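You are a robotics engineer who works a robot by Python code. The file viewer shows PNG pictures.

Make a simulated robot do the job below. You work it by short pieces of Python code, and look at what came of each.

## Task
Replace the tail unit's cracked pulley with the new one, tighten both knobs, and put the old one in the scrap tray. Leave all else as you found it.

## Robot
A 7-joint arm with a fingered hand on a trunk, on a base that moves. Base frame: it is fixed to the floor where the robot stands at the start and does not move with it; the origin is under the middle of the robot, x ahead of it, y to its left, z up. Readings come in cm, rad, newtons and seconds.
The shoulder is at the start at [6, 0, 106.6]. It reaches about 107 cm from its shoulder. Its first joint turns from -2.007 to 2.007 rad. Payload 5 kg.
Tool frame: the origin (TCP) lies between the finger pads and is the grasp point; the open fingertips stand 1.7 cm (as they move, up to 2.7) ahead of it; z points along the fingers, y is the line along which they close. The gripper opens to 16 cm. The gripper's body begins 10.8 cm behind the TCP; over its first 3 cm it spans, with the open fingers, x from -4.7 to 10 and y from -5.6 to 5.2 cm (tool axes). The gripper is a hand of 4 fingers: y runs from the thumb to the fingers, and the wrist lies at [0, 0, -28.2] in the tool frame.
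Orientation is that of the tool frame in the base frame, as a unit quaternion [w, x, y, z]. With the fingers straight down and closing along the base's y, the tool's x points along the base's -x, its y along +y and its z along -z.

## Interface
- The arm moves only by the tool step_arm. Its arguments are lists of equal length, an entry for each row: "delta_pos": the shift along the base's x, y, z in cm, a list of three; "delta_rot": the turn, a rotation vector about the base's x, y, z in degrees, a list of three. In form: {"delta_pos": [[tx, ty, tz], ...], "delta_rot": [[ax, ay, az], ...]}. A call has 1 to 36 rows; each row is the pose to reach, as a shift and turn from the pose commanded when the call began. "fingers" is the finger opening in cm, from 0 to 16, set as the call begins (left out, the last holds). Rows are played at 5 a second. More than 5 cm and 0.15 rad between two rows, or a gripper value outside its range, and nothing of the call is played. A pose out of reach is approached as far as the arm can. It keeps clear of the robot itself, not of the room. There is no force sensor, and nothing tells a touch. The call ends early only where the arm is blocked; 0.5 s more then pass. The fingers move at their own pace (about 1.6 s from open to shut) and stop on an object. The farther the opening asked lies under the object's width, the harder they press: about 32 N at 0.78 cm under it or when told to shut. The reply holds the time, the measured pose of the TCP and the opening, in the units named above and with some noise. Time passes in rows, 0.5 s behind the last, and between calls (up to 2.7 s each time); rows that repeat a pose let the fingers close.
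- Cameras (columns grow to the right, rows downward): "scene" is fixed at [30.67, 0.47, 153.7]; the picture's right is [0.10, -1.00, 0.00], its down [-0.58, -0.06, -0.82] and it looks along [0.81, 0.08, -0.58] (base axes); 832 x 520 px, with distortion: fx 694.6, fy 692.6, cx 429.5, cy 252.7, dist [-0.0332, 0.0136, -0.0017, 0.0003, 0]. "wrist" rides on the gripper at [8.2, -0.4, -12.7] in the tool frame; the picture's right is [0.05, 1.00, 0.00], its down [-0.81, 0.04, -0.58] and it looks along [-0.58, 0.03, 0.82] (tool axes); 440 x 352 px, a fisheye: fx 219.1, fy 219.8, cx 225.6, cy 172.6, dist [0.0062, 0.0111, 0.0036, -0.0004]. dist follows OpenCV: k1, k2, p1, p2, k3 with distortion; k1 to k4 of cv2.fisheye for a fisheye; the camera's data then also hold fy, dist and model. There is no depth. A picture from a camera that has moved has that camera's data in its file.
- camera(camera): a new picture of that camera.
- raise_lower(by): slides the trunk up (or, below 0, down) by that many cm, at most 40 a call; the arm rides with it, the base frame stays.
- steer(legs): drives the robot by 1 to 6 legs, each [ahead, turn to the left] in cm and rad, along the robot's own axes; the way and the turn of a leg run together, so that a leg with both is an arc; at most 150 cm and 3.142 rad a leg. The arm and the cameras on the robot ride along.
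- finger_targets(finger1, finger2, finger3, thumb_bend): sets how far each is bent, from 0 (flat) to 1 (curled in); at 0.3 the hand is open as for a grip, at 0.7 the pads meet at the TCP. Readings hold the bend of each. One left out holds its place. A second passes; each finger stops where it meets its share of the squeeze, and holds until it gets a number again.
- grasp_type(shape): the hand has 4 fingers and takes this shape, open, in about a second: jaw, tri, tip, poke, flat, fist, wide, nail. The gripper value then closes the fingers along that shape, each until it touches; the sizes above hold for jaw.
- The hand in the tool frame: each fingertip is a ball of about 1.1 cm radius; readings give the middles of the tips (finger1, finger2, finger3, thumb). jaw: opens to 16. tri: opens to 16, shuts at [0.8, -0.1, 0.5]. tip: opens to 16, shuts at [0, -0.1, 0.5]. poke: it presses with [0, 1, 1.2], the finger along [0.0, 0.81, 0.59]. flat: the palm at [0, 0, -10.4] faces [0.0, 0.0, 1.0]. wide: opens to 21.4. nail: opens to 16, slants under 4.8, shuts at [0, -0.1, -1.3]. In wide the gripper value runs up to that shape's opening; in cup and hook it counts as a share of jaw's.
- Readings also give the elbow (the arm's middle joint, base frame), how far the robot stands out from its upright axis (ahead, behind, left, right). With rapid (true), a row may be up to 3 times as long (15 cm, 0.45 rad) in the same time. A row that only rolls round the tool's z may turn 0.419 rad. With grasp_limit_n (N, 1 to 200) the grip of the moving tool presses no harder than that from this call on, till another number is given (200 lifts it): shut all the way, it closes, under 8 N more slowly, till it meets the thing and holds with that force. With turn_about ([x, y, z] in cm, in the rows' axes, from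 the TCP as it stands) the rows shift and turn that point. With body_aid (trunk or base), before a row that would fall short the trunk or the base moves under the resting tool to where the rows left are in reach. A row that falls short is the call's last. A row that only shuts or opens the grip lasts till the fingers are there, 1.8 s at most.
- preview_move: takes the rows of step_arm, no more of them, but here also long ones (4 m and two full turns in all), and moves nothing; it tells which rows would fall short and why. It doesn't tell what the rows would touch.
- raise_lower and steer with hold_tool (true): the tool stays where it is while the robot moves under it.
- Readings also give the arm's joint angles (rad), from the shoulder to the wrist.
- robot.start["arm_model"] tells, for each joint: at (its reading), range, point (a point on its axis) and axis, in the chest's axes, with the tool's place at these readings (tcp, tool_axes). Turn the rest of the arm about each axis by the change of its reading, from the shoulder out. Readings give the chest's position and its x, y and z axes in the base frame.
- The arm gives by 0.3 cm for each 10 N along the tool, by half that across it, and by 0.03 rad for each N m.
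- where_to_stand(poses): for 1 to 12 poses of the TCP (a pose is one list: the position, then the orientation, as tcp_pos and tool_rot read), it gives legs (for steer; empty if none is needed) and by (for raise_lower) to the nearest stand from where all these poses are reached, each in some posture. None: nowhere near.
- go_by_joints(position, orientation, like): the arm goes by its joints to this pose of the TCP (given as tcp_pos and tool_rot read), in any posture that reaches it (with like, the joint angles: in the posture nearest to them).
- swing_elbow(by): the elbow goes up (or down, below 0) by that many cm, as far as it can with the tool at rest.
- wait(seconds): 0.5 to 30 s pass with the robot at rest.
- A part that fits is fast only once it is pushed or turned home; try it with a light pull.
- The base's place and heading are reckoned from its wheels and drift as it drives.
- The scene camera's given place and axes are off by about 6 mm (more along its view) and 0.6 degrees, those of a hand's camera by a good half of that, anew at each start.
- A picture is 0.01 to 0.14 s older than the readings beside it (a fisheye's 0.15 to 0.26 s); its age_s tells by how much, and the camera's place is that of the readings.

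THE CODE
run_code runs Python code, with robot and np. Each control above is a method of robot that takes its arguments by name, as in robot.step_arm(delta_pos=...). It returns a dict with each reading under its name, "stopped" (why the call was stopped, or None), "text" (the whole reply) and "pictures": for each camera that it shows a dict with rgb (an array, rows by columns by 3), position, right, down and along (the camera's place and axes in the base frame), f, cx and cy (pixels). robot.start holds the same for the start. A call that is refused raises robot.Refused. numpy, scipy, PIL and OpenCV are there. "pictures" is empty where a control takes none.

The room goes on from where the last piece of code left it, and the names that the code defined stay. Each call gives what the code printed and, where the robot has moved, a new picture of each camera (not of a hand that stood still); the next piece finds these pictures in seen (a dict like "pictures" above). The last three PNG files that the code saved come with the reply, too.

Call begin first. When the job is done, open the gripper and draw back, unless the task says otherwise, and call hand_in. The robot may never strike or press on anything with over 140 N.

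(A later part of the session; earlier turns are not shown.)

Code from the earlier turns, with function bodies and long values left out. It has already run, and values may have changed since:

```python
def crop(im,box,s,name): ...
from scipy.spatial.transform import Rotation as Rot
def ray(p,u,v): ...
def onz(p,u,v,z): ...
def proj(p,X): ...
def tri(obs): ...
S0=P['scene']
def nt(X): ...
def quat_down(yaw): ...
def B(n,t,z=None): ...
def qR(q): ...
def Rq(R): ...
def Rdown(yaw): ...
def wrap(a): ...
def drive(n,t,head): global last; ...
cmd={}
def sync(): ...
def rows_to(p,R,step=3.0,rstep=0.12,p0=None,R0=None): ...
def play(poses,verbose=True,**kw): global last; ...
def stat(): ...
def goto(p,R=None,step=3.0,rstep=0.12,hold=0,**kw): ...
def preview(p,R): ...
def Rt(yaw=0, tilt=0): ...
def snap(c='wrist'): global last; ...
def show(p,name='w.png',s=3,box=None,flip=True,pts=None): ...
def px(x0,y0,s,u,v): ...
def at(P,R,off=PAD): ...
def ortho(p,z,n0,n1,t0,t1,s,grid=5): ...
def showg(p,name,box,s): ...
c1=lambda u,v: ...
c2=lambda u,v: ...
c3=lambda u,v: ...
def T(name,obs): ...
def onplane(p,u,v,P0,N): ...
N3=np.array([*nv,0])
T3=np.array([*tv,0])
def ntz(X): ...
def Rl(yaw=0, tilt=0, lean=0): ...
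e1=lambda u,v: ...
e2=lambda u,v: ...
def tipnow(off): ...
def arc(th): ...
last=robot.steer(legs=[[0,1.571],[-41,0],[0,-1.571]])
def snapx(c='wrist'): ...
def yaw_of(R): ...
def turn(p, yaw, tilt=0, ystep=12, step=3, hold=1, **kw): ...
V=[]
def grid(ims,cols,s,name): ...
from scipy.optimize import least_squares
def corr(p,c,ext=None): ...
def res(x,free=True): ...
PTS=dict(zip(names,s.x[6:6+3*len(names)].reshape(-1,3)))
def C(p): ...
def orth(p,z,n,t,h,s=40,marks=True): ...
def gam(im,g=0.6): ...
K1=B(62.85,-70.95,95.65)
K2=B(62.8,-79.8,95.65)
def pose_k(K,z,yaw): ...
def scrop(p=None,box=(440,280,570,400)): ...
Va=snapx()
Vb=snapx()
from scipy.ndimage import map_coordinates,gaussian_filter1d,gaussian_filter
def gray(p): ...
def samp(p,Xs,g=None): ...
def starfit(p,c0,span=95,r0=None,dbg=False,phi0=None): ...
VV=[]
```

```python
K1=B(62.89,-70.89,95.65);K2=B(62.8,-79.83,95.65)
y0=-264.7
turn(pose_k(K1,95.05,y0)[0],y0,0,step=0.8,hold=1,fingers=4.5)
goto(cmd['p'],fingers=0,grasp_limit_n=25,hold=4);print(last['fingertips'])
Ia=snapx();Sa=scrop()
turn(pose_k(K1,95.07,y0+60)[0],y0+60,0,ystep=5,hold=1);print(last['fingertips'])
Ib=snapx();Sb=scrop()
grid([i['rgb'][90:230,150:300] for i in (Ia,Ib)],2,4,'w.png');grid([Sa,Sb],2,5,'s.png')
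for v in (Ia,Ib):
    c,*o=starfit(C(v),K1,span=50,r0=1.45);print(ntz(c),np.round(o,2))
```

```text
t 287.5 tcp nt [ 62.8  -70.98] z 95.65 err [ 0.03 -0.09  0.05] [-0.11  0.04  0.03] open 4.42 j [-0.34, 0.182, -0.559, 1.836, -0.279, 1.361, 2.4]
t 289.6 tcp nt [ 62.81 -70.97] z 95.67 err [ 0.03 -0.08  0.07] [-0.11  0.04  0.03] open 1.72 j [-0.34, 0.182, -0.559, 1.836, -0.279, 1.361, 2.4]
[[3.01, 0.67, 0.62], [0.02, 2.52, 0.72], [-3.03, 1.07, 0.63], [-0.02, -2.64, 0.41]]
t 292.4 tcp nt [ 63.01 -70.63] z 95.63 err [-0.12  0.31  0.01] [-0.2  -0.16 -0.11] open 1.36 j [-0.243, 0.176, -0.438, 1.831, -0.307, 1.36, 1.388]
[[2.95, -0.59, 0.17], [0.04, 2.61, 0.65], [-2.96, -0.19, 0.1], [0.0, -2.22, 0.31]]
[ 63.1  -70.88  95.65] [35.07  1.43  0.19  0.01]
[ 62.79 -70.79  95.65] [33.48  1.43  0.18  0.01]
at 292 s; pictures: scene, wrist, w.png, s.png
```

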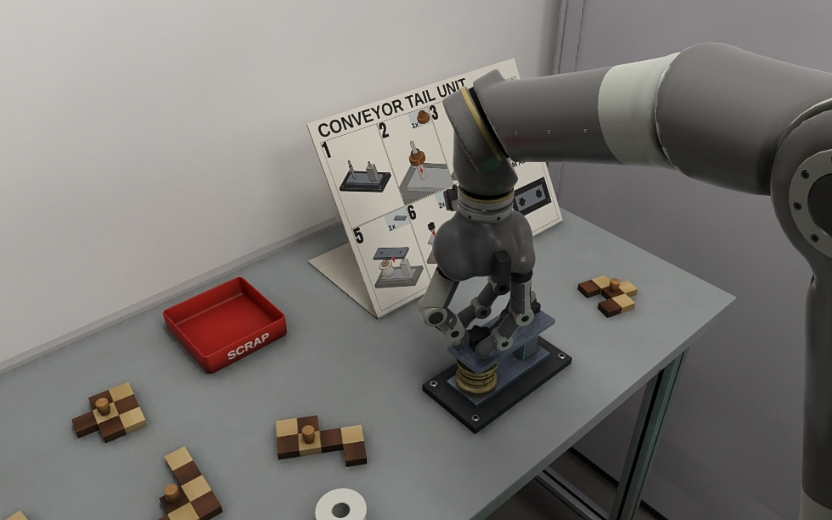

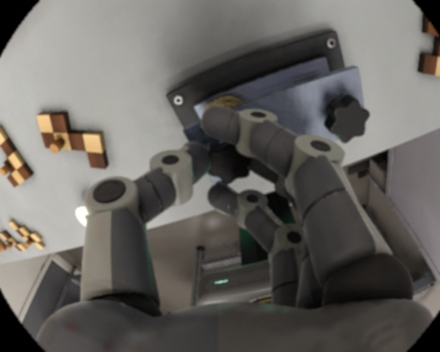

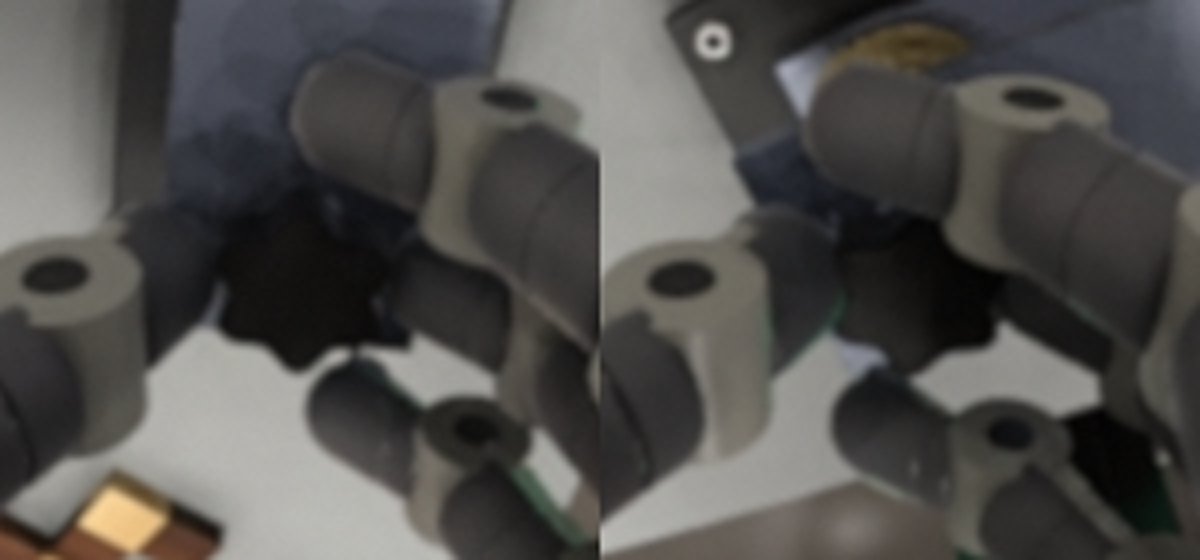

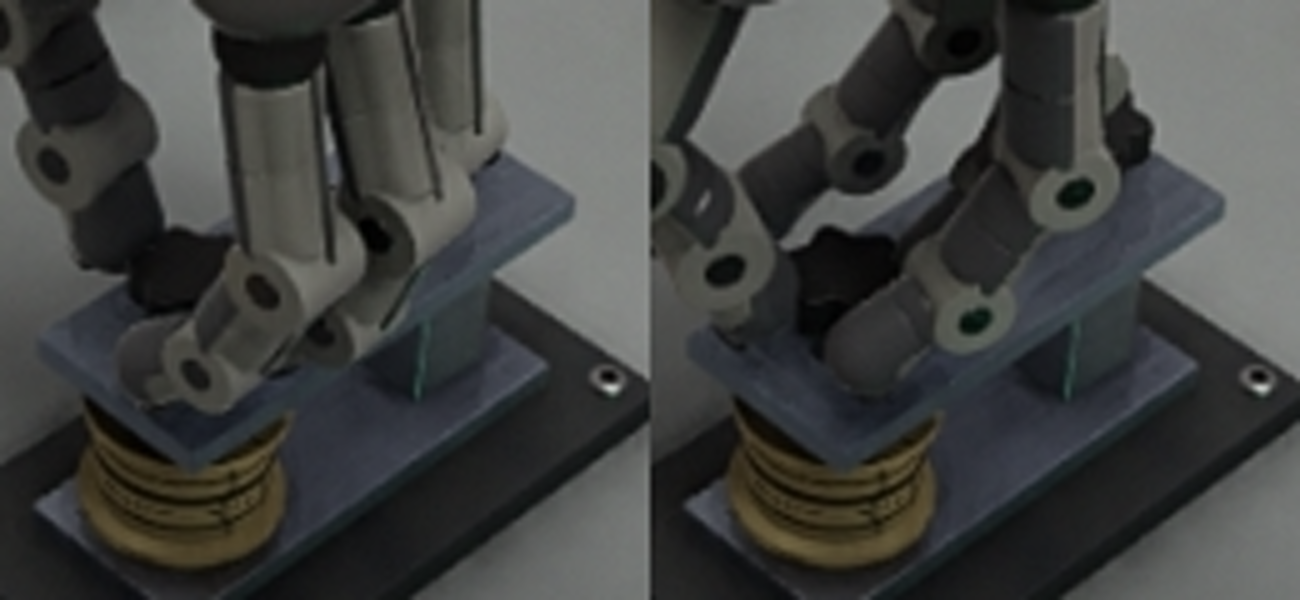

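```python
turn(pose_k(K1,95.08,y0+90)[0],y0+90,0,ystep=5,hold=1);print(last['fingertips'])
Ic=snapx();Sc=scrop()
c,*o=starfit(C(Ic),K1,span=50,r0=1.45);print(ntz(c),np.round(o,2))
grid([gam(i['rgb'][90:230,150:300]) for i in (Ib,Ic)],2,4,'w.png');grid([gam(Sb),gam(Sc)],2,5,'s.png')
```

```text
t 294.0 tcp nt [ 63.   -70.65] z 95.69 err [-0.14  0.28  0.06] [0.   0.   0.16] open 1.28 j [-0.192, 0.169, -0.382, 1.834, -0.314, 1.358, 0.869]
[[2.95, -0.59, 0.17], [0.05, 2.61, 0.72], [-2.96, -0.19, 0.1], [0.0, -2.22, 0.31]]
[ 62.72 -70.79  95.65] [3.14 1.43 0.17 0.01]
at 294 s; pictures: scene, wrist, w.png, s.png
```

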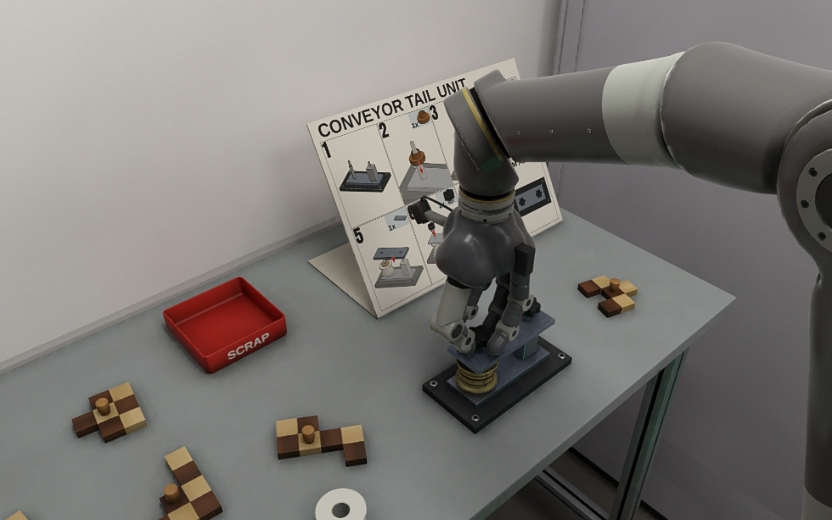

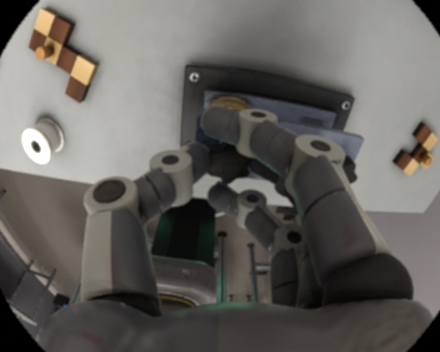

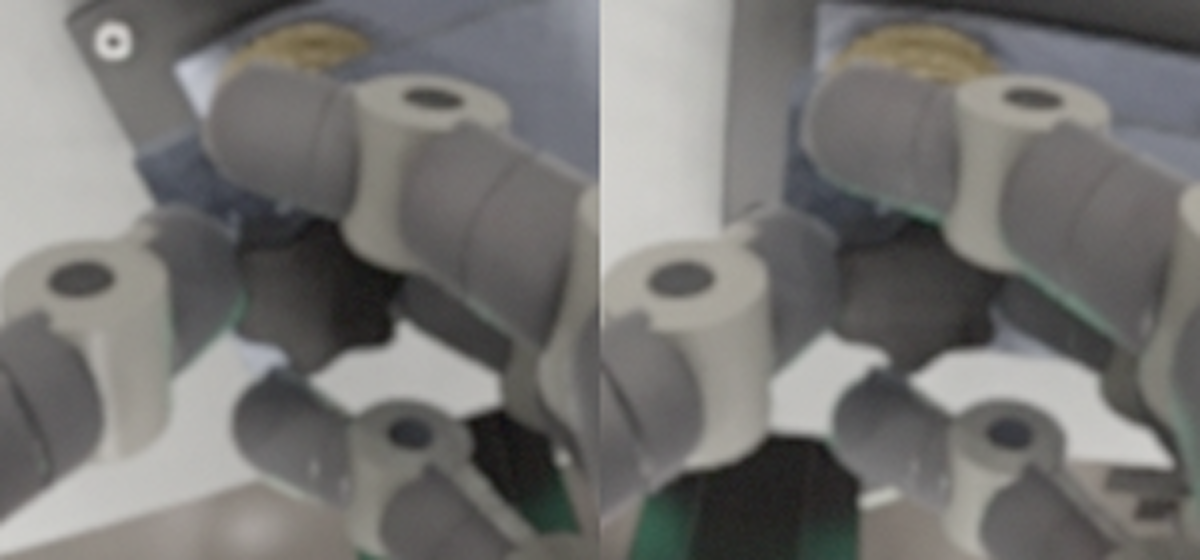

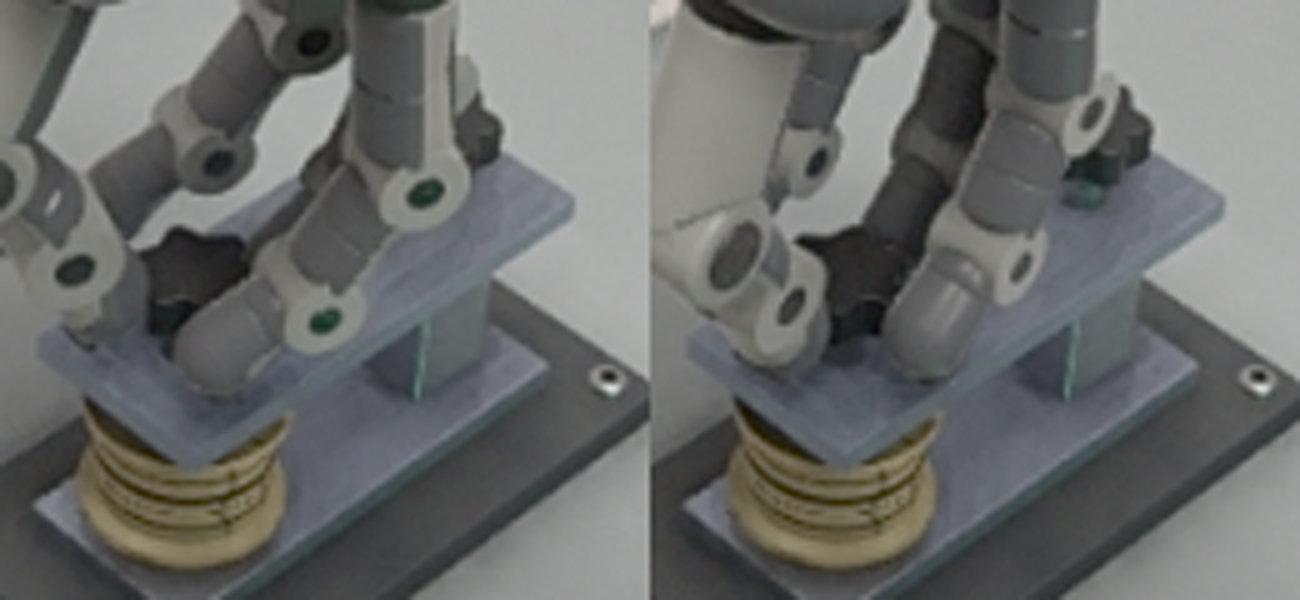

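```python
PAD=np.array([0,0.2,0.55])
turn(pose_k(K1,95.2,y0+300)[0],y0+300,0,ystep=10,hold=1);print(last['fingertips'])
PAD=np.array([0,-0.05,0.55])
goto(cmd['p'],fingers=4.5,hold=4)
turn(pose_k(K1,98,y0+300)[0],y0+300,0,step=1,hold=0)
turn(pose_k(K1,98,y0)[0],y0,0,ystep=18,hold=2)
S1=snap('scene');Id=snapx()
sobs={'SBL':(141,622),'SFL':(393,827),'SFR':(909,455),'PFL':(414,543),'PBL':(225,407),'PFR':(869,236)}
so=[(PTS[k],px(410,280,6,*uv)) for k,uv in sobs.items()]+[(K1,px(410,280,6,415,322)),(K2,px(410,280,6,706,141))]
def rs(e):
    q=corr(S0,np.zeros(6),e)
    return np.concatenate([(proj(q,X)[0]-uv)/0.4 for X,uv in so]+[e[:3]/[5,5,0.7],e[3:]/[0.01,0.01,0.04]])
s=least_squares(rs,np.zeros(6));SE=s.x;print(SE[:3],np.degrees(SE[3:]),s.fun[:16]*0.4)
def SC(p): return corr(p,np.zeros(6),SE)
for S in (S0,S1):
    c,*o=starfit(SC(S),K1,span=80,r0=1.45);print(ntz(c),np.round(o,2))
    c,*o=starfit(SC(S),K2,span=80,r0=1.45);print(ntz(c),np.round(o,2))
c,*o=starfit(C(Id),K1,r0=1.45);print(ntz(c),np.round(o,2))
grid([gam(scrop(S0)),gam(scrop(S1))],2,5,'s.png')
```

```text
t 299.0 tcp nt [ 62.95 -71.19] z 95.74 err [ 0.3  -0.17 -0.01] [-0.48  0.04  0.03] open 1.19 j [0.124, 0.162, -0.037, 1.827, -0.387, 1.368, -2.747]
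[[2.95, -0.59, 0.17], [-0.02, 2.64, 0.71], [-2.96, -0.19, 0.1], [0.0, -2.23, 0.44]]
t 300.9 tcp nt [ 62.9 -70.9] z 95.82 err [ 0.06 -0.01  0.07] [-0.48  0.04  0.03] open 4.61 j [0.122, 0.161, -0.035, 1.827, -0.387, 1.37, -2.744]
t 301.9 tcp nt [ 62.83 -70.8 ] z 98.82 err [-0.06  0.01  0.27] [-0.48  0.04  0.03] open 4.61 j [0.122, 0.138, -0.035, 1.778, -0.419, 1.457, -2.775]
t 306.4 tcp nt [ 63.02 -70.88] z 98.64 err [0.11 0.13 0.09] [-0.25 -0.03 -0.07] open 4.61 j [-0.211, 0.15, -0.405, 1.782, -0.36, 1.452, 2.41]
[-0.32 -1.93  0.22] [-0.64  0.34 -1.48] [ 0.05  0.58  0.12 -0.21  0.28 -0.18 -0.1   0.4   0.09 -0.79 -0.18  0.49 -0.08 -0.1  -0.16 -0.18]
[ 62.87 -70.89  95.65] [35.64  1.43  0.18  0.01]
[ 62.82 -79.9   95.65] [35.28  1.43  0.17  0.01]
[ 62.94 -70.96  95.65] [33.69  1.43  0.18  0.02]
[ 62.07 -80.58  95.65] [20.69  1.43  0.15  0.08]
[ 62.97 -70.75  95.65] [33.96  1.43  0.17  0.02]
at 306 s; pictures: scene, wrist, s.png
```

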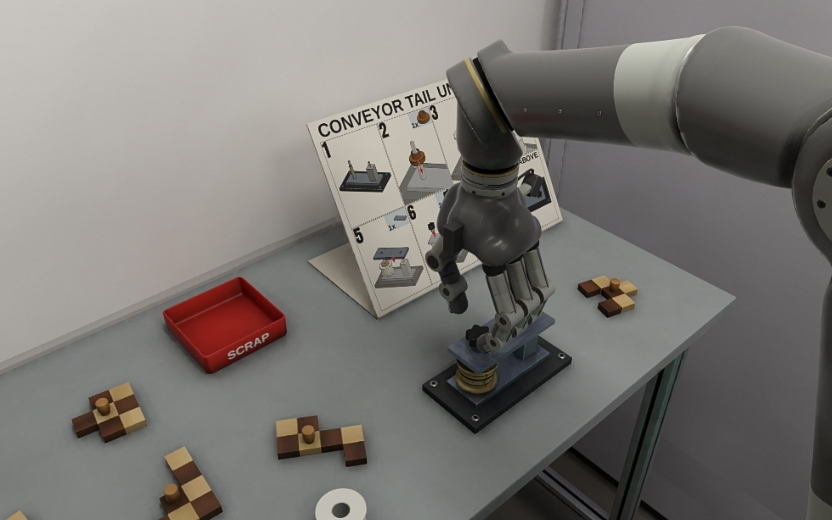

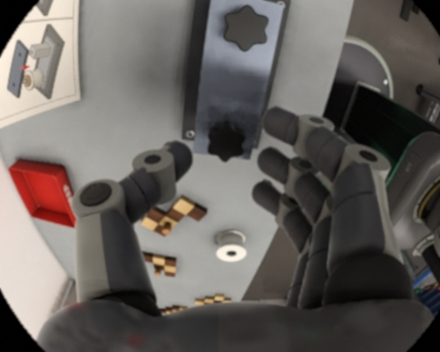

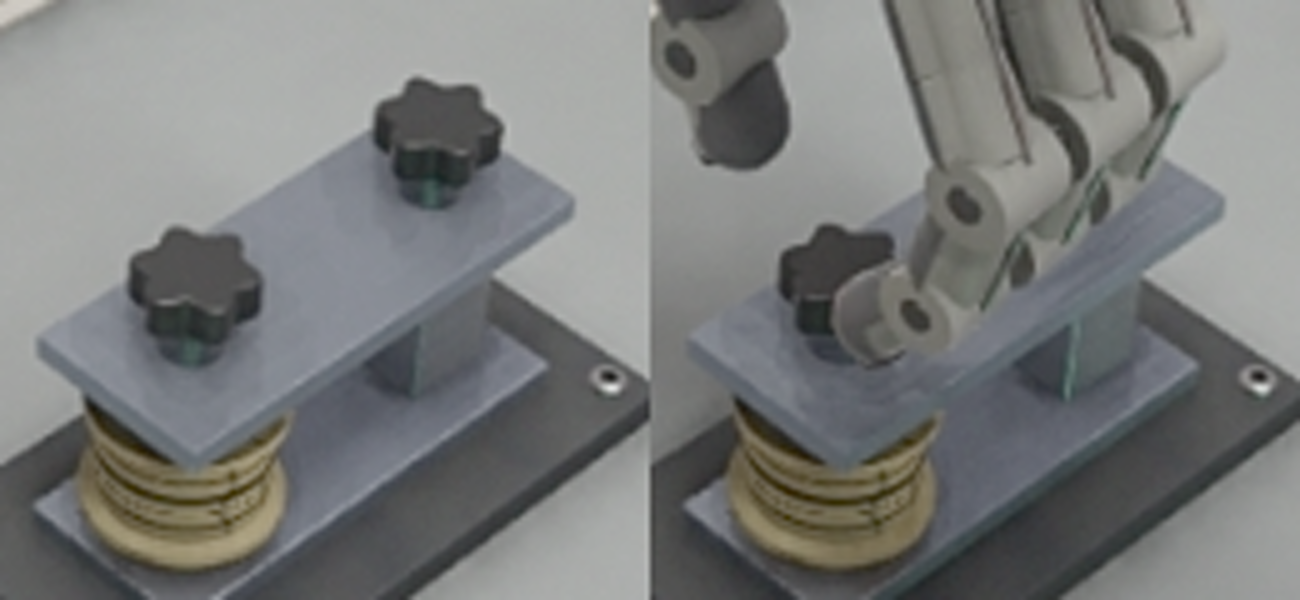

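```python
PITCH=0.125
def meas(n=3):
    global last
    ps=[]
    for i in range(n):
        last=robot.step_arm(delta_pos=[[0,0,0]],delta_rot=[[0,0,0]]); ps.append(last['tcp_pos'])
    return ntz(np.mean(ps,0)-cmd['p'])
def inhand(v,K):
    # knob centre in nominal tool frame (camera mount fixed)
    q=toolcam(v); c,*o=starfit(q,K,span=55,r0=1.45); return c,o
Mt=np.mean([np.stack([v['R'].inv().apply(v[k]) for k in('right','down','along')],1) for v in V+VV],0);U,_,Vt=np.linalg.svd(Mt);Mt=U@Vt
Pt_=np.mean([v['R'].inv().apply(v['position']-v['tcp']) for v in V+VV],0);print(Pt_,Mt)
def toolcam(v,p=None,R=None):
    # the picture's camera as it would be with the tool exactly at (p,R): default the commanded pose
    p=v['cp'] if p is None else p;R=v['cR'] if R is None else R
    q=dict(v);q['position']=p+R.apply(Pt_);q['right'],q['down'],q['along']=(R.as_matrix()@Mt).T
    return C(q)
def unscrew(K,rise,ys,amount=300,force=25,pull=0.4):
    z=95.05+rise
    turn(pose_k(K,z,ys)[0],ys,0,step=1,ystep=20,hold=0,verbose=False)
    goto(cmd['p'],fingers=1.8,grasp_limit_n=force,hold=5,verbose=False)
    r2=rise+PITCH*amount/360
    turn(pose_k(K,95.05+r2,ys+amount)[0],ys+amount,0,ystep=12,hold=1,verbose=False)
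    e0=meas(2);v0=snapx();ft=last['fingertips']
    goto(cmd['p']+[0,0,pull],step=0.2,hold=1,verbose=False)
    e1=meas(2);v1=snapx()
    Kz=K+[0,0,r2]
    c0,o0=inhand(v0,Kz);c1,o1=inhand(v1,Kz+[0,0,pull])
    d=v0['cR'].inv().apply(c1-c0)
    print('rise %.2f'%r2,'err',e0,e1,'tips',ft[1],ft[3],last['fingertips'][1],'knob lag x %.2f'%d[0],'lobe',round(o0[0],1))
    return r2,d[0],v0,v1
def release_back(K,rise,ys,pull=0.4):
    goto(cmd['p']-[0,0,pull],step=0.2,verbose=False)
    goto(cmd['p'],fingers=4.6,hold=3,verbose=False)
    turn(pose_k(K,95.05+rise,ys)[0],ys,0,ystep=20,hold=1,verbose=False)
    S=snap('scene');c,*o=starfit(SC(S),K+[0,0,rise],span=60,r0=1.45)
    d=K-SC(S)['position'];u=d.copy();u[2]=0;h=np.linalg.norm(u);u/=h
    dz=(c-K)@u*(-d[2])/h+rise
    cw,*ow=starfit(C(snapx()),K+[0,0,rise],span=60,r0=1.45)
    print('  scene rise %.2f'%dz,'lobe',round(o[0],1),'fit',round(o[3],3),'| wrist',ntz(cw),round(ow[0],1))
    return ow[0],dz
rise=0.1;ys=-266.2
for i in range(2):
    rise,lag,v0,v1=unscrew(K1,rise,ys)
    if abs(lag)<0.06: print('maybe free');break
    lobe,dz=release_back(K1,rise,ys); ys=lobe-300
grid([gam(i['rgb'][90:230,150:300]) for i in (v0,v1)],2,4,'w.png')
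```

```text
[  8.18  -0.41 -12.82] [[ 0.05 -0.82 -0.58]
 [ 1.    0.04  0.03]
 [-0.   -0.58  0.82]]
rise 0.20 err [-0.   -0.1   0.19] [ 0.01 -0.23 -0.18] tips [-0.03, 2.53, 0.68] [0.01, -2.31, 0.43] [-0.03, 2.53, 0.68] knob lag x 0.06 lobe 34.0
maybe free
at 318 s; pictures: scene, wrist, w.png
```

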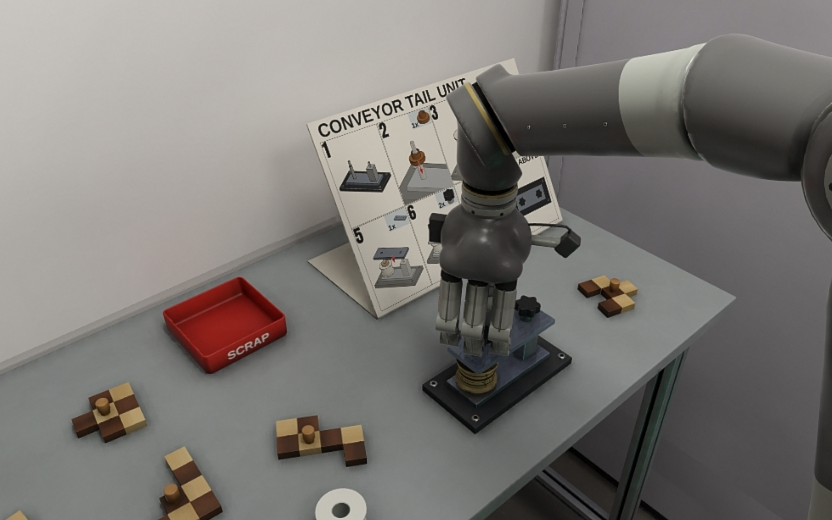

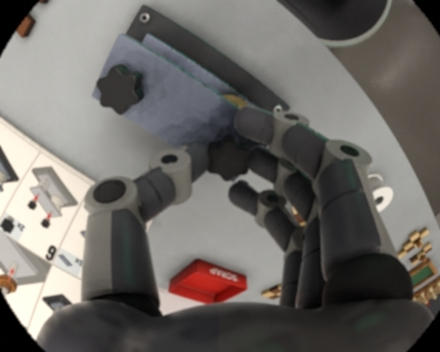

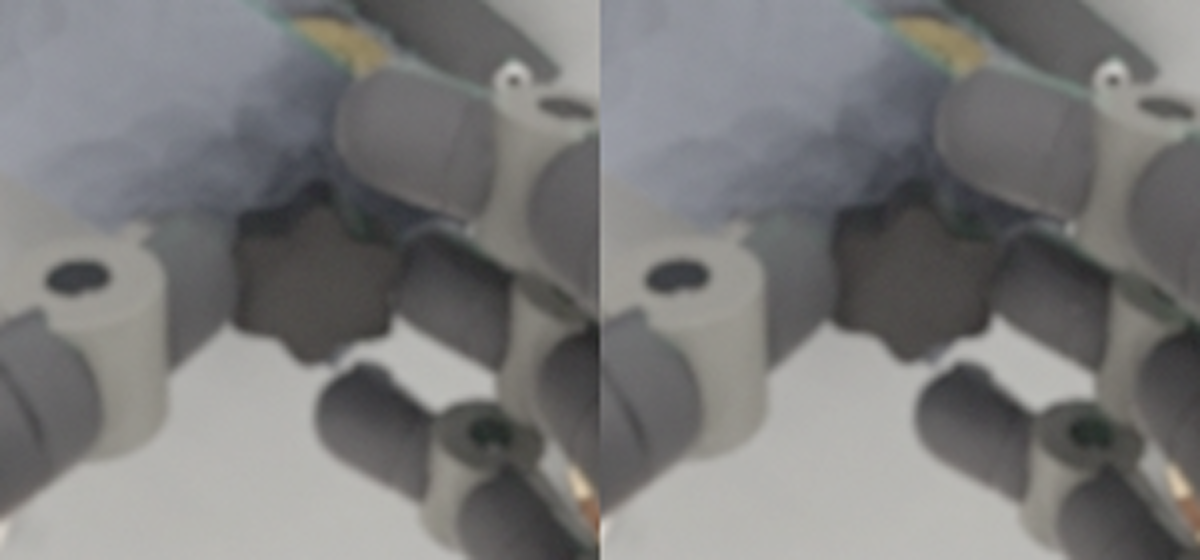

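```python
def unscrew(K,rise,ys,amount=300,force=25,pull=0.6):
    z=95.05+rise
    turn(pose_k(K,z,ys)[0],ys,0,step=1,ystep=20,hold=0,verbose=False)
    goto(cmd['p'],fingers=1.8,grasp_limit_n=force,hold=5,verbose=False)
    r2=rise+PITCH*amount/360
    turn(pose_k(K,95.05+r2,ys+amount)[0],ys+amount,0,ystep=12,hold=1,verbose=False)
    e0=meas(2);v0=snapx();ft=last['fingertips']
    goto(cmd['p']+[0,0,pull],step=0.2,hold=1,verbose=False)
    e1=meas(2);v1=snapx()
    Kz=K+[0,0,r2]
    c0,o0=inhand(v0,Kz);c1,o1=inhand(v1,Kz+[0,0,pull])
    d=v0['cR'].inv().apply(c1-c0)
    up=pull+e1[2]-e0[2]
    print('rise %.2f'%r2,'err',e0,e1,'UP %.2f'%up,'tips',ft[1],ft[3],'knob lag x %.2f'%d[0],'lobe',round(o0[0],1))
    return r2,up-max(0,d[0])/0.62,v0,v1
lobe,dz=release_back(K1,rise,ys,0.4); ys=lobe-300
for i in range(3):
    rise,up,v0,v1=unscrew(K1,rise,ys)
    if up>0.35: print('maybe free');break
    lobe,dz=release_back(K1,rise,ys,0.6); ys=lobe-300
    if not -275<ys<-258: print('odd lobe');break
grid([gam(i['rgb'][90:230,150:300]) for i in (v0,v1)],2,4,'w.png');grid([gam(scrop())],1,6,'s.png')
```

```text
scene rise 0.18 lobe 32.4 fit 0.012 | wrist [ 62.94 -70.86  95.85] 29.6
rise 0.31 err [ 0.04 -0.3   0.14] [-0.12 -0.22 -0.31] UP 0.15 tips [-0.05, 2.47, 0.71] [-0.02, -2.31, 0.37] knob lag x 0.09 lobe 30.7
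  scene rise 0.31 lobe 32.3 fit 0.044 | wrist [ 63.   -70.87  95.96] 31.0
rise 0.41 err [ 0.1  -0.35  0.1 ] [ 0.07 -0.19 -0.24] UP 0.27 tips [0.01, 2.43, 0.74] [-0.01, -2.26, 0.45] knob lag x 0.21 lobe 30.1
  scene rise 0.39 lobe 29.1 fit 0.013 | wrist [ 63.02 -70.94  96.06] 30.1
rise 0.52 err [ 0.01 -0.13  0.21] [ 0.   -0.14  0.13] UP 0.52 tips [0.02, 2.65, 0.67] [0.03, -2.28, 0.44] knob lag x -0.00 lobe 30.8
maybe free
at 373 s; pictures: scene, wrist, w.png, s.png
```

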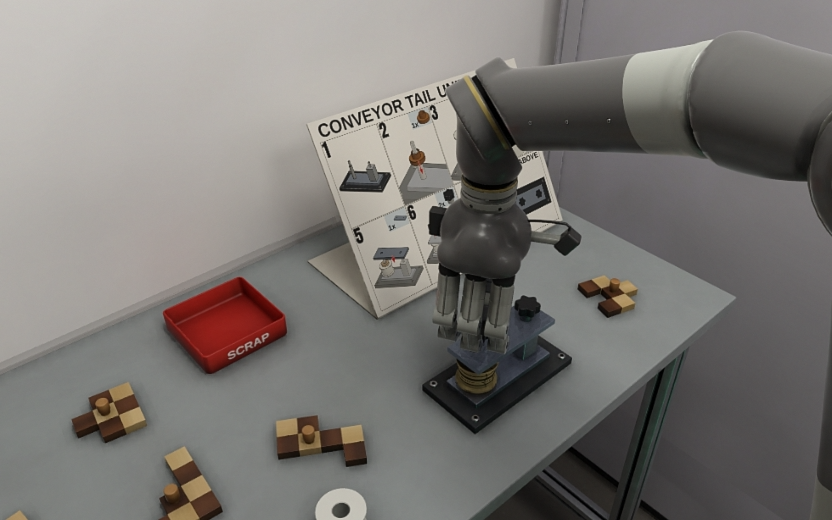

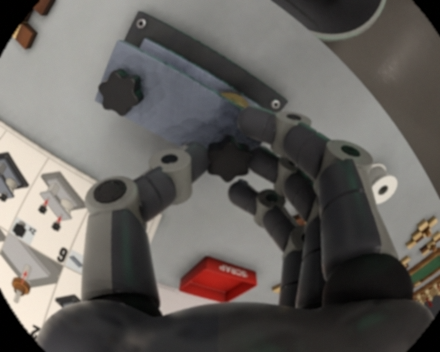

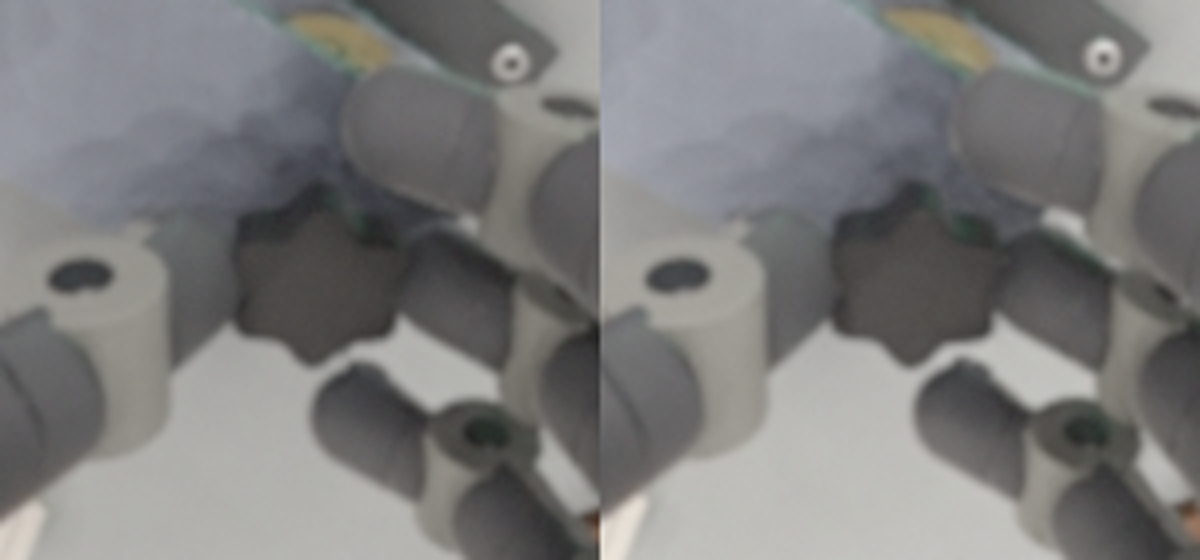

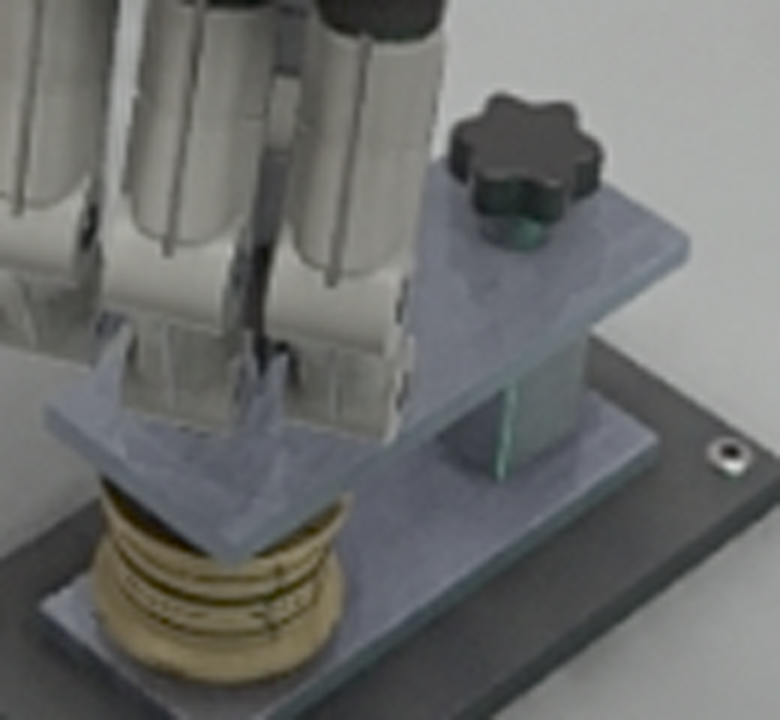

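```python
goto(cmd['p']+[0,0,1.0],step=0.25,hold=1);print(last['fingertips'])
c,o=inhand(snapx(),K1+[0,0,rise+1.6]);print(ntz(c),o)
goto(cmd['p']+[0,0,1.5],step=0.4,hold=1)
turn(cmd['p'],-45,ystep=8);print(last['fingertips'])
v=snapx();c,o=inhand(v,K1+[0,0,rise+3.1]);print(ntz(c),o)
show(v,'w.png',5,(130,70,320,230));grid([gam(scrop(box=(440,270,570,390)))],1,8,'s.png')
```

```text
t 373.8 tcp nt [ 62.92 -70.98] z 97.87 err [ 0.13 -0.06  0.15] [-0.25 -0.05 -0.18] open 2.02 j [0.192, 0.143, 0.042, 1.794, -0.419, 1.428, -2.662]
[[3.0, 1.62, 0.51], [0.01, 2.38, 0.72], [-2.99, 1.43, 0.52], [0.03, -2.28, 0.44]]
[ 62.82 -70.74  97.77] [np.float64(30.201234060121852), np.float64(1.43), np.float64(0.18417743023095767), np.float64(0.009907565572004895)]
t 375.3 tcp nt [ 63.03 -70.93] z 99.43 err [0.17 0.06 0.21] [-0.25 -0.05 -0.18] open 1.96 j [0.192, 0.134, 0.042, 1.768, -0.436, 1.473, -2.679]
t 377.7 tcp nt [ 62.99 -70.9 ] z 99.41 err [0.12 0.05 0.19] [-0.23  0.34 -0.09] open 1.97 j [0.113, 0.138, -0.047, 1.765, -0.422, 1.48, -1.386]
[[2.99, 1.65, 0.51], [0.07, 2.54, 0.65], [-2.97, 1.52, 0.51], [0.01, -2.35, 0.52]]
[ 62.93 -70.78  99.27] [np.float64(14.22141857062336), np.float64(1.43), np.float64(0.17392244634505527), np.float64(0.008599123330386593)]
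at 378 s; pictures: scene, wrist, w.png, s.png
```

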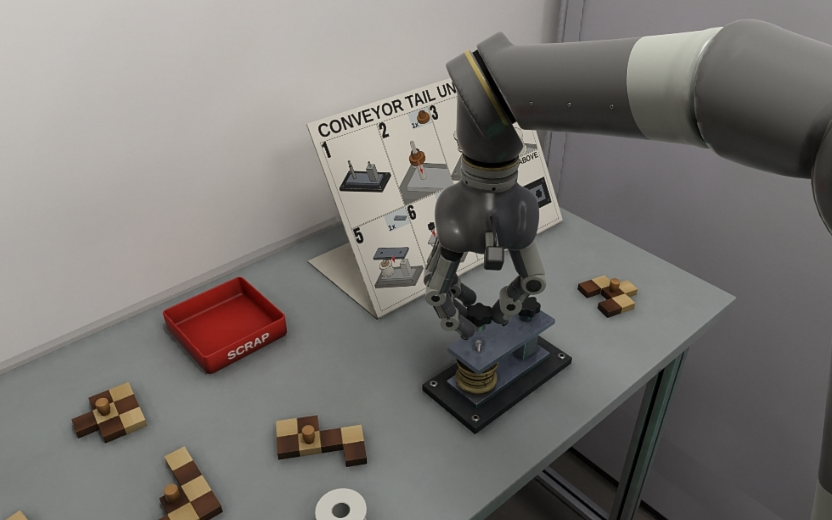

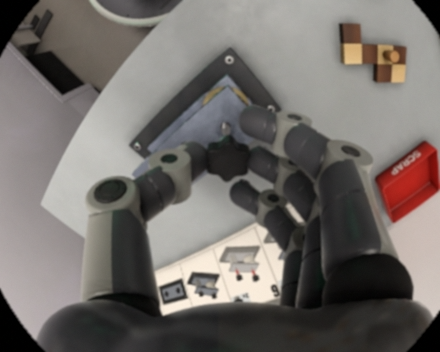

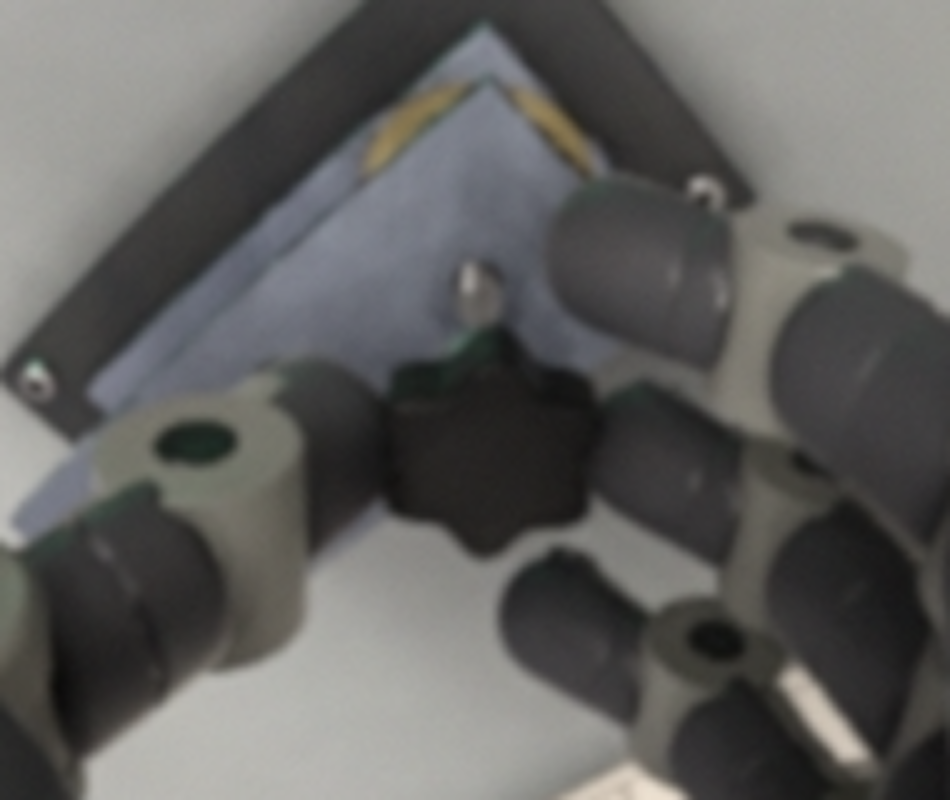

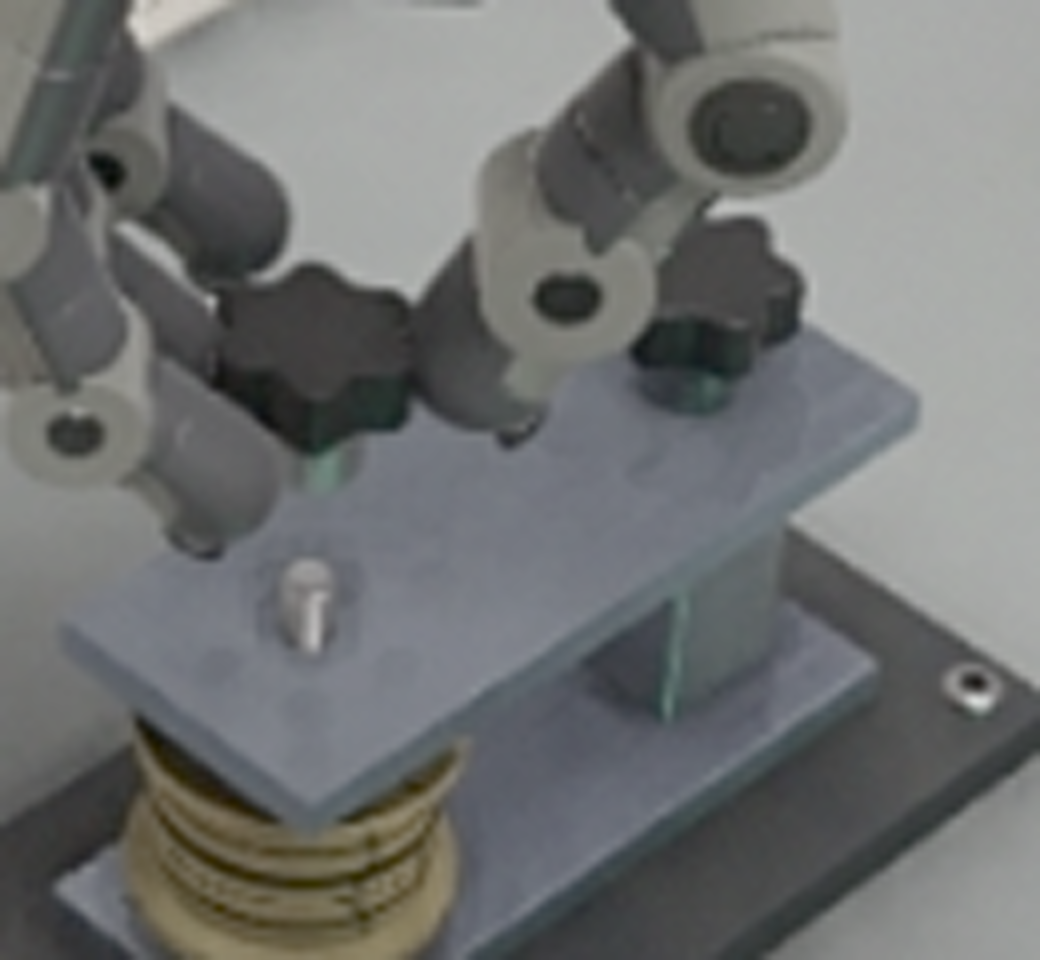

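```python
KP1=B(76,-65.5,0)
turn(pose_k(KP1,98.6,0)[0],0,step=1.5,ystep=5)
turn(pose_k(KP1,87.6,0)[0],0,step=1.5)
c,o=inhand(snapx(),KP1+[0,0,88.2]);print(ntz(c),o)
for z in (87.3,87.1,86.9,86.7,86.55):
    goto(pose_k(KP1,z,0)[0],verbose=False);print(z,meas(3))
grid([gam(scrop(box=(360,270,490,390)))],1,6,'s.png')
```

```text
t 380.1 tcp nt [ 75.93 -65.5 ] z 99.04 err [-0.01 -0.08 -0.11] [-0.24  0.27 -0.34] open 1.97 j [0.051, 0.466, 0.028, 1.314, -0.501, 1.635, -2.091]
t 382.1 tcp nt [ 75.9  -65.47] z 88.22 err [-0.06 -0.08  0.07] [-0.04  0.11 -0.08] open 1.97 j [0.059, 0.531, 0.044, 1.497, -0.394, 1.316, -1.962]
[ 76.26 -64.96  88.2 ] [np.float64(52.36025462988182), np.float64(1.43), np.float64(0.18579470890169666), np.float64(0.06073007533175523)]
87.3 [ 0.06 -0.03  0.1 ]
87.1 [0.01 0.02 0.08]
86.9 [0.01 0.02 0.24]
86.7 [0.02 0.12 0.42]
86.55 [0.02 0.11 0.53]
at 389 s; pictures: scene, wrist, s.png
```

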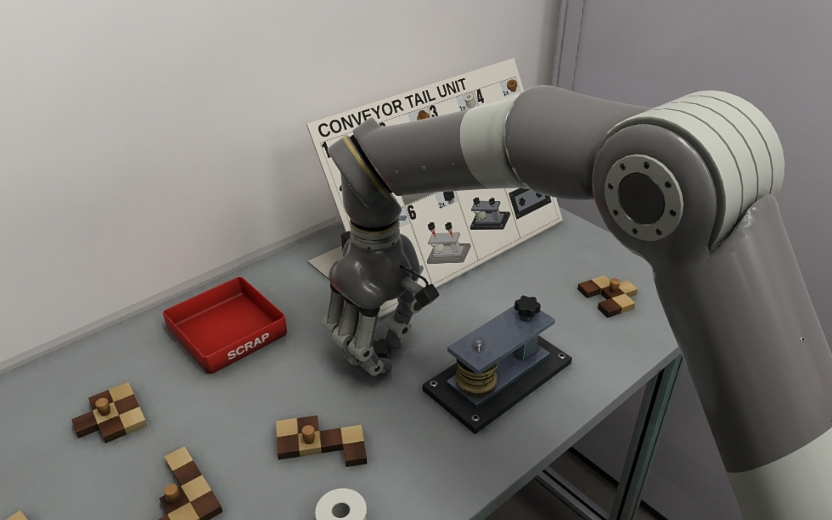

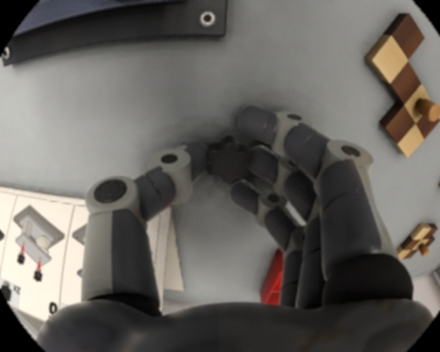

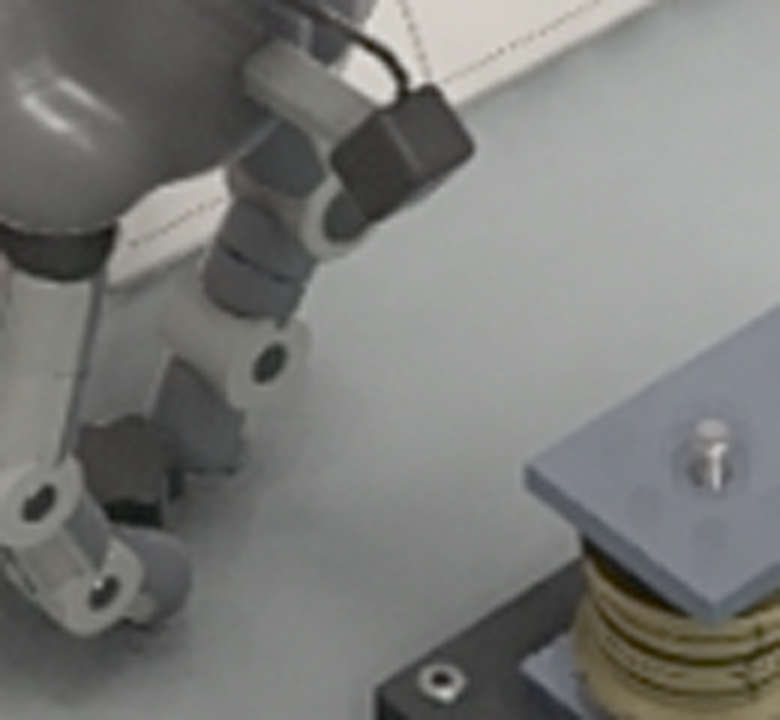

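```python
goto(pose_k(KP1,86.98,0)[0],hold=1,verbose=False)
goto(cmd['p'],fingers=4.6,hold=4)
goto(pose_k(KP1,90,0)[0],step=1,hold=1)
v=snapx();c,*o=starfit(C(v),KP1+[0,0,87.55],r0=1.45);print(ntz(c),o)
goto(pose_k(KP1,99,0)[0],step=2)
turn(pose_k(K2,98,-264.7)[0],-264.7,ystep=15,hold=2)
v=snapx();c,*o=starfit(C(v),K2,r0=1.45);print(ntz(c),o)
```

```text
t 391.4 tcp nt [ 76.03 -65.34] z 87.66 err [-0.06  0.1   0.13] [-0.15  0.06 -0.08] open 4.63 j [0.061, 0.538, 0.044, 1.503, -0.391, 1.3, -1.957]
t 392.6 tcp nt [ 75.89 -65.54] z 90.68 err [-0.01 -0.14  0.13] [-0.15  0.06 -0.08] open 4.63 j [0.063, 0.51, 0.045, 1.466, -0.417, 1.381, -1.986]
[ 76.3  -65.36  87.55] [np.float64(59.27437352546828), np.float64(1.43), np.float64(0.19660270656597392), np.float64(0.02499612072232238)]
t 394.1 tcp nt [ 76.02 -65.49] z 99.64 err [ 0.04 -0.01  0.09] [-0.15  0.06 -0.08] open 4.63 j [0.059, 0.459, 0.042, 1.312, -0.513, 1.639, -2.091]
Traceback (most recent call last):
  File "code55", line 7, in <module>
    turn(pose_k(K2,98,-264.7)[0],-264.7,ystep=15,hold=2)
    ~~~~^^^^^^^^^^^^^^^^^^^^^^^^^^^^^^^^^^^^^^^^^^^^^^^^
  File "code42", line 22, in turn
    ok=play(ps[i:i+m],verbose=False,**kw)
  File "code7", line 18, in play
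    last=robot.step_arm(delta_pos=dp,delta_rot=dr,**kw)
Refused: row 1 steps farther than a row can; nothing moved
at 394 s; pictures: scene, wrist
```

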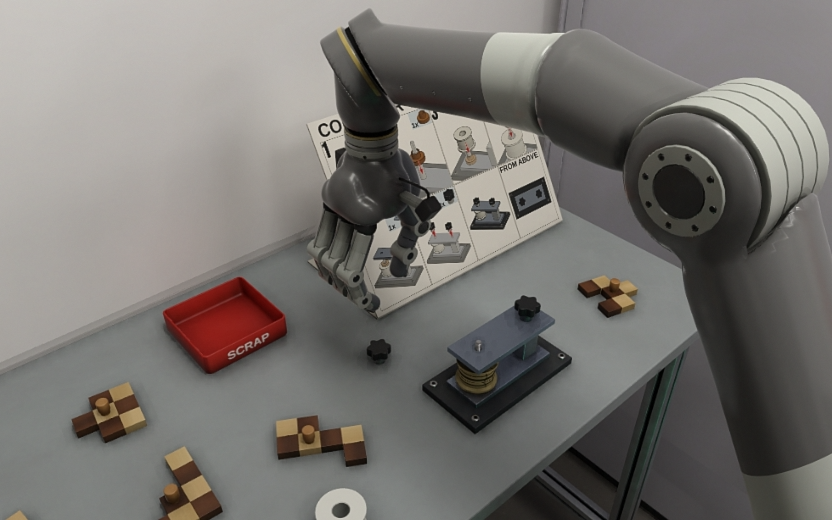

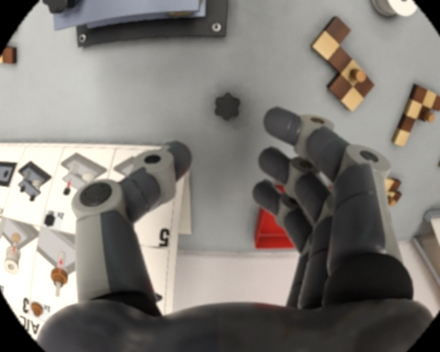

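```python
turn(pose_k(K2,99,0)[0],0,verbose=False,hold=0)
turn(pose_k(K2,98,0)[0],0,hold=2,verbose=False)
for yw in (0,-90,-180,-264.7):
    turn(pose_k(K2,98,yw)[0],yw,ystep=15,hold=2,verbose=False)
    v=snapx();c,*o=starfit(C(v),K2,r0=1.45,span=70);print(yw,ntz(c),np.round(o,2),last['joint angles'])
```

```text
0 [ 62.92 -79.88  95.65] [35.95  1.43  0.19  0.02] [0.298, 0.194, -0.04, 1.71, -0.419, 1.47, -2.346]
-90 [ 62.83 -80.01  95.65] [29.47  1.43  0.19  0.06] [0.169, 0.201, -0.19, 1.705, -0.387, 1.477, -0.806]
-180 [ 62.72 -79.59  95.65] [35.45  1.43  0.18  0.01] [0.03, 0.206, -0.353, 1.71, -0.351, 1.471, 0.735]
-264.7 [ 62.99 -79.8   95.65] [35.4   1.43  0.18  0.01] [-0.117, 0.215, -0.522, 1.717, -0.312, 1.468, 2.185]
at 402 s; pictures: scene, wrist
```

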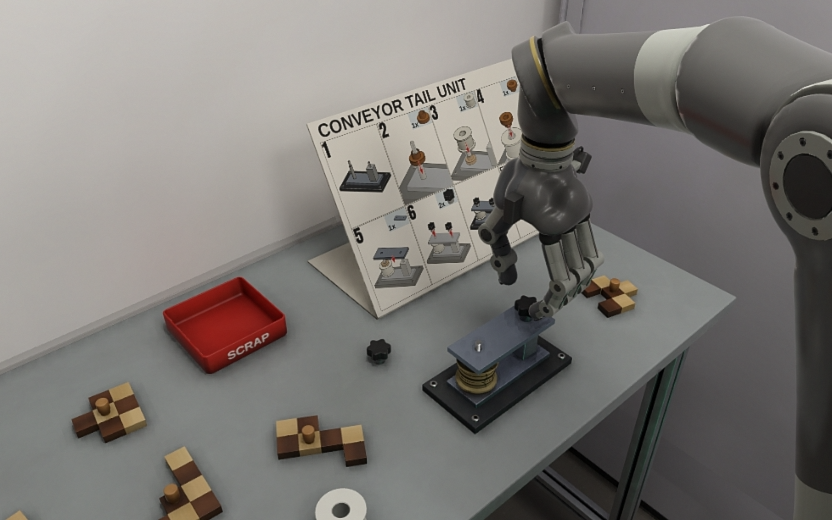

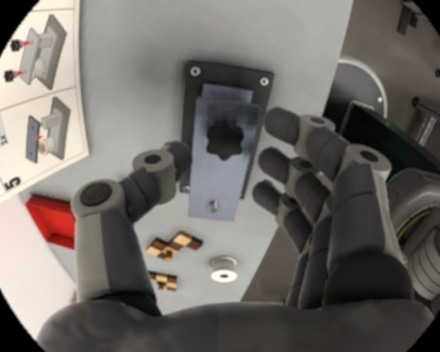

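```python
K2=B(62.85,-79.82,95.65)
rise=0;ys=-264.6
rise,up,v0,v1=unscrew(K2,rise,ys,amount=280,force=28,pull=0.4)
lobe,dz=release_back(K2,rise,-284.6,0.4); ys=lobe-300
print(ys)
if -295<ys<-280:
  for i in range(4):
    rise,up,v0,v1=unscrew(K2,rise,ys)
    if up>0.35: print('maybe free');break
    lobe,dz=release_back(K2,rise,ys,0.6); ys=lobe-300
    if not -298<ys<-280: print('odd lobe');break
grid([gam(i['rgb'][90:230,150:300]) for i in (v0,v1)],2,4,'w.png');grid([gam(scrop())],1,6,'s.png')
```

```text
rise 0.10 err [ 0.04 -0.19  0.  ] [-0.   -0.14 -0.21] UP 0.19 tips [-0.07, 2.5, 0.68] [-0.03, -2.4, 0.5] knob lag x 0.08 lobe 7.9
  scene rise -0.09 lobe 2.6 fit 0.081 | wrist [ 62.8  -79.87  95.75] 12.0
-287.9662534103164
rise 0.20 err [ 0.   -0.17 -0.01] [ 0.01 -0.24 -0.34] UP 0.27 tips [-0.01, 2.53, 0.66] [-0.02, -2.42, 0.45] knob lag x 0.17 lobe 9.7
  scene rise 0.92 lobe 37.4 fit 0.065 | wrist [ 62.97 -79.85  95.85] 10.1
rise 0.31 err [ 0.03 -0.13  0.16] [-0.01 -0.14 -0.25] UP 0.19 tips [0.05, 2.4, 0.65] [0.0, -2.44, 0.39] knob lag x 0.15 lobe 9.4
  scene rise 0.50 lobe 24.2 fit 0.077 | wrist [ 63.06 -79.72  95.96] 10.5
rise 0.41 err [ 0.09 -0.24 -0.01] [-0.04 -0.15 -0.29] UP 0.32 tips [0.06, 2.43, 0.71] [-0.1, -2.39, 0.37] knob lag x 0.15 lobe 9.4
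  scene rise 0.64 lobe 24.1 fit 0.11 | wrist [ 62.99 -79.87  96.06] 8.1
rise 0.51 err [ 0.01 -0.13  0.03] [ 0.08 -0.05  0.02] UP 0.59 tips [0.03, 2.57, 0.7] [-0.04, -2.24, 0.4] knob lag x -0.01 lobe 10.3
maybe free
at 483 s; pictures: scene, wrist, w.png, s.png
```

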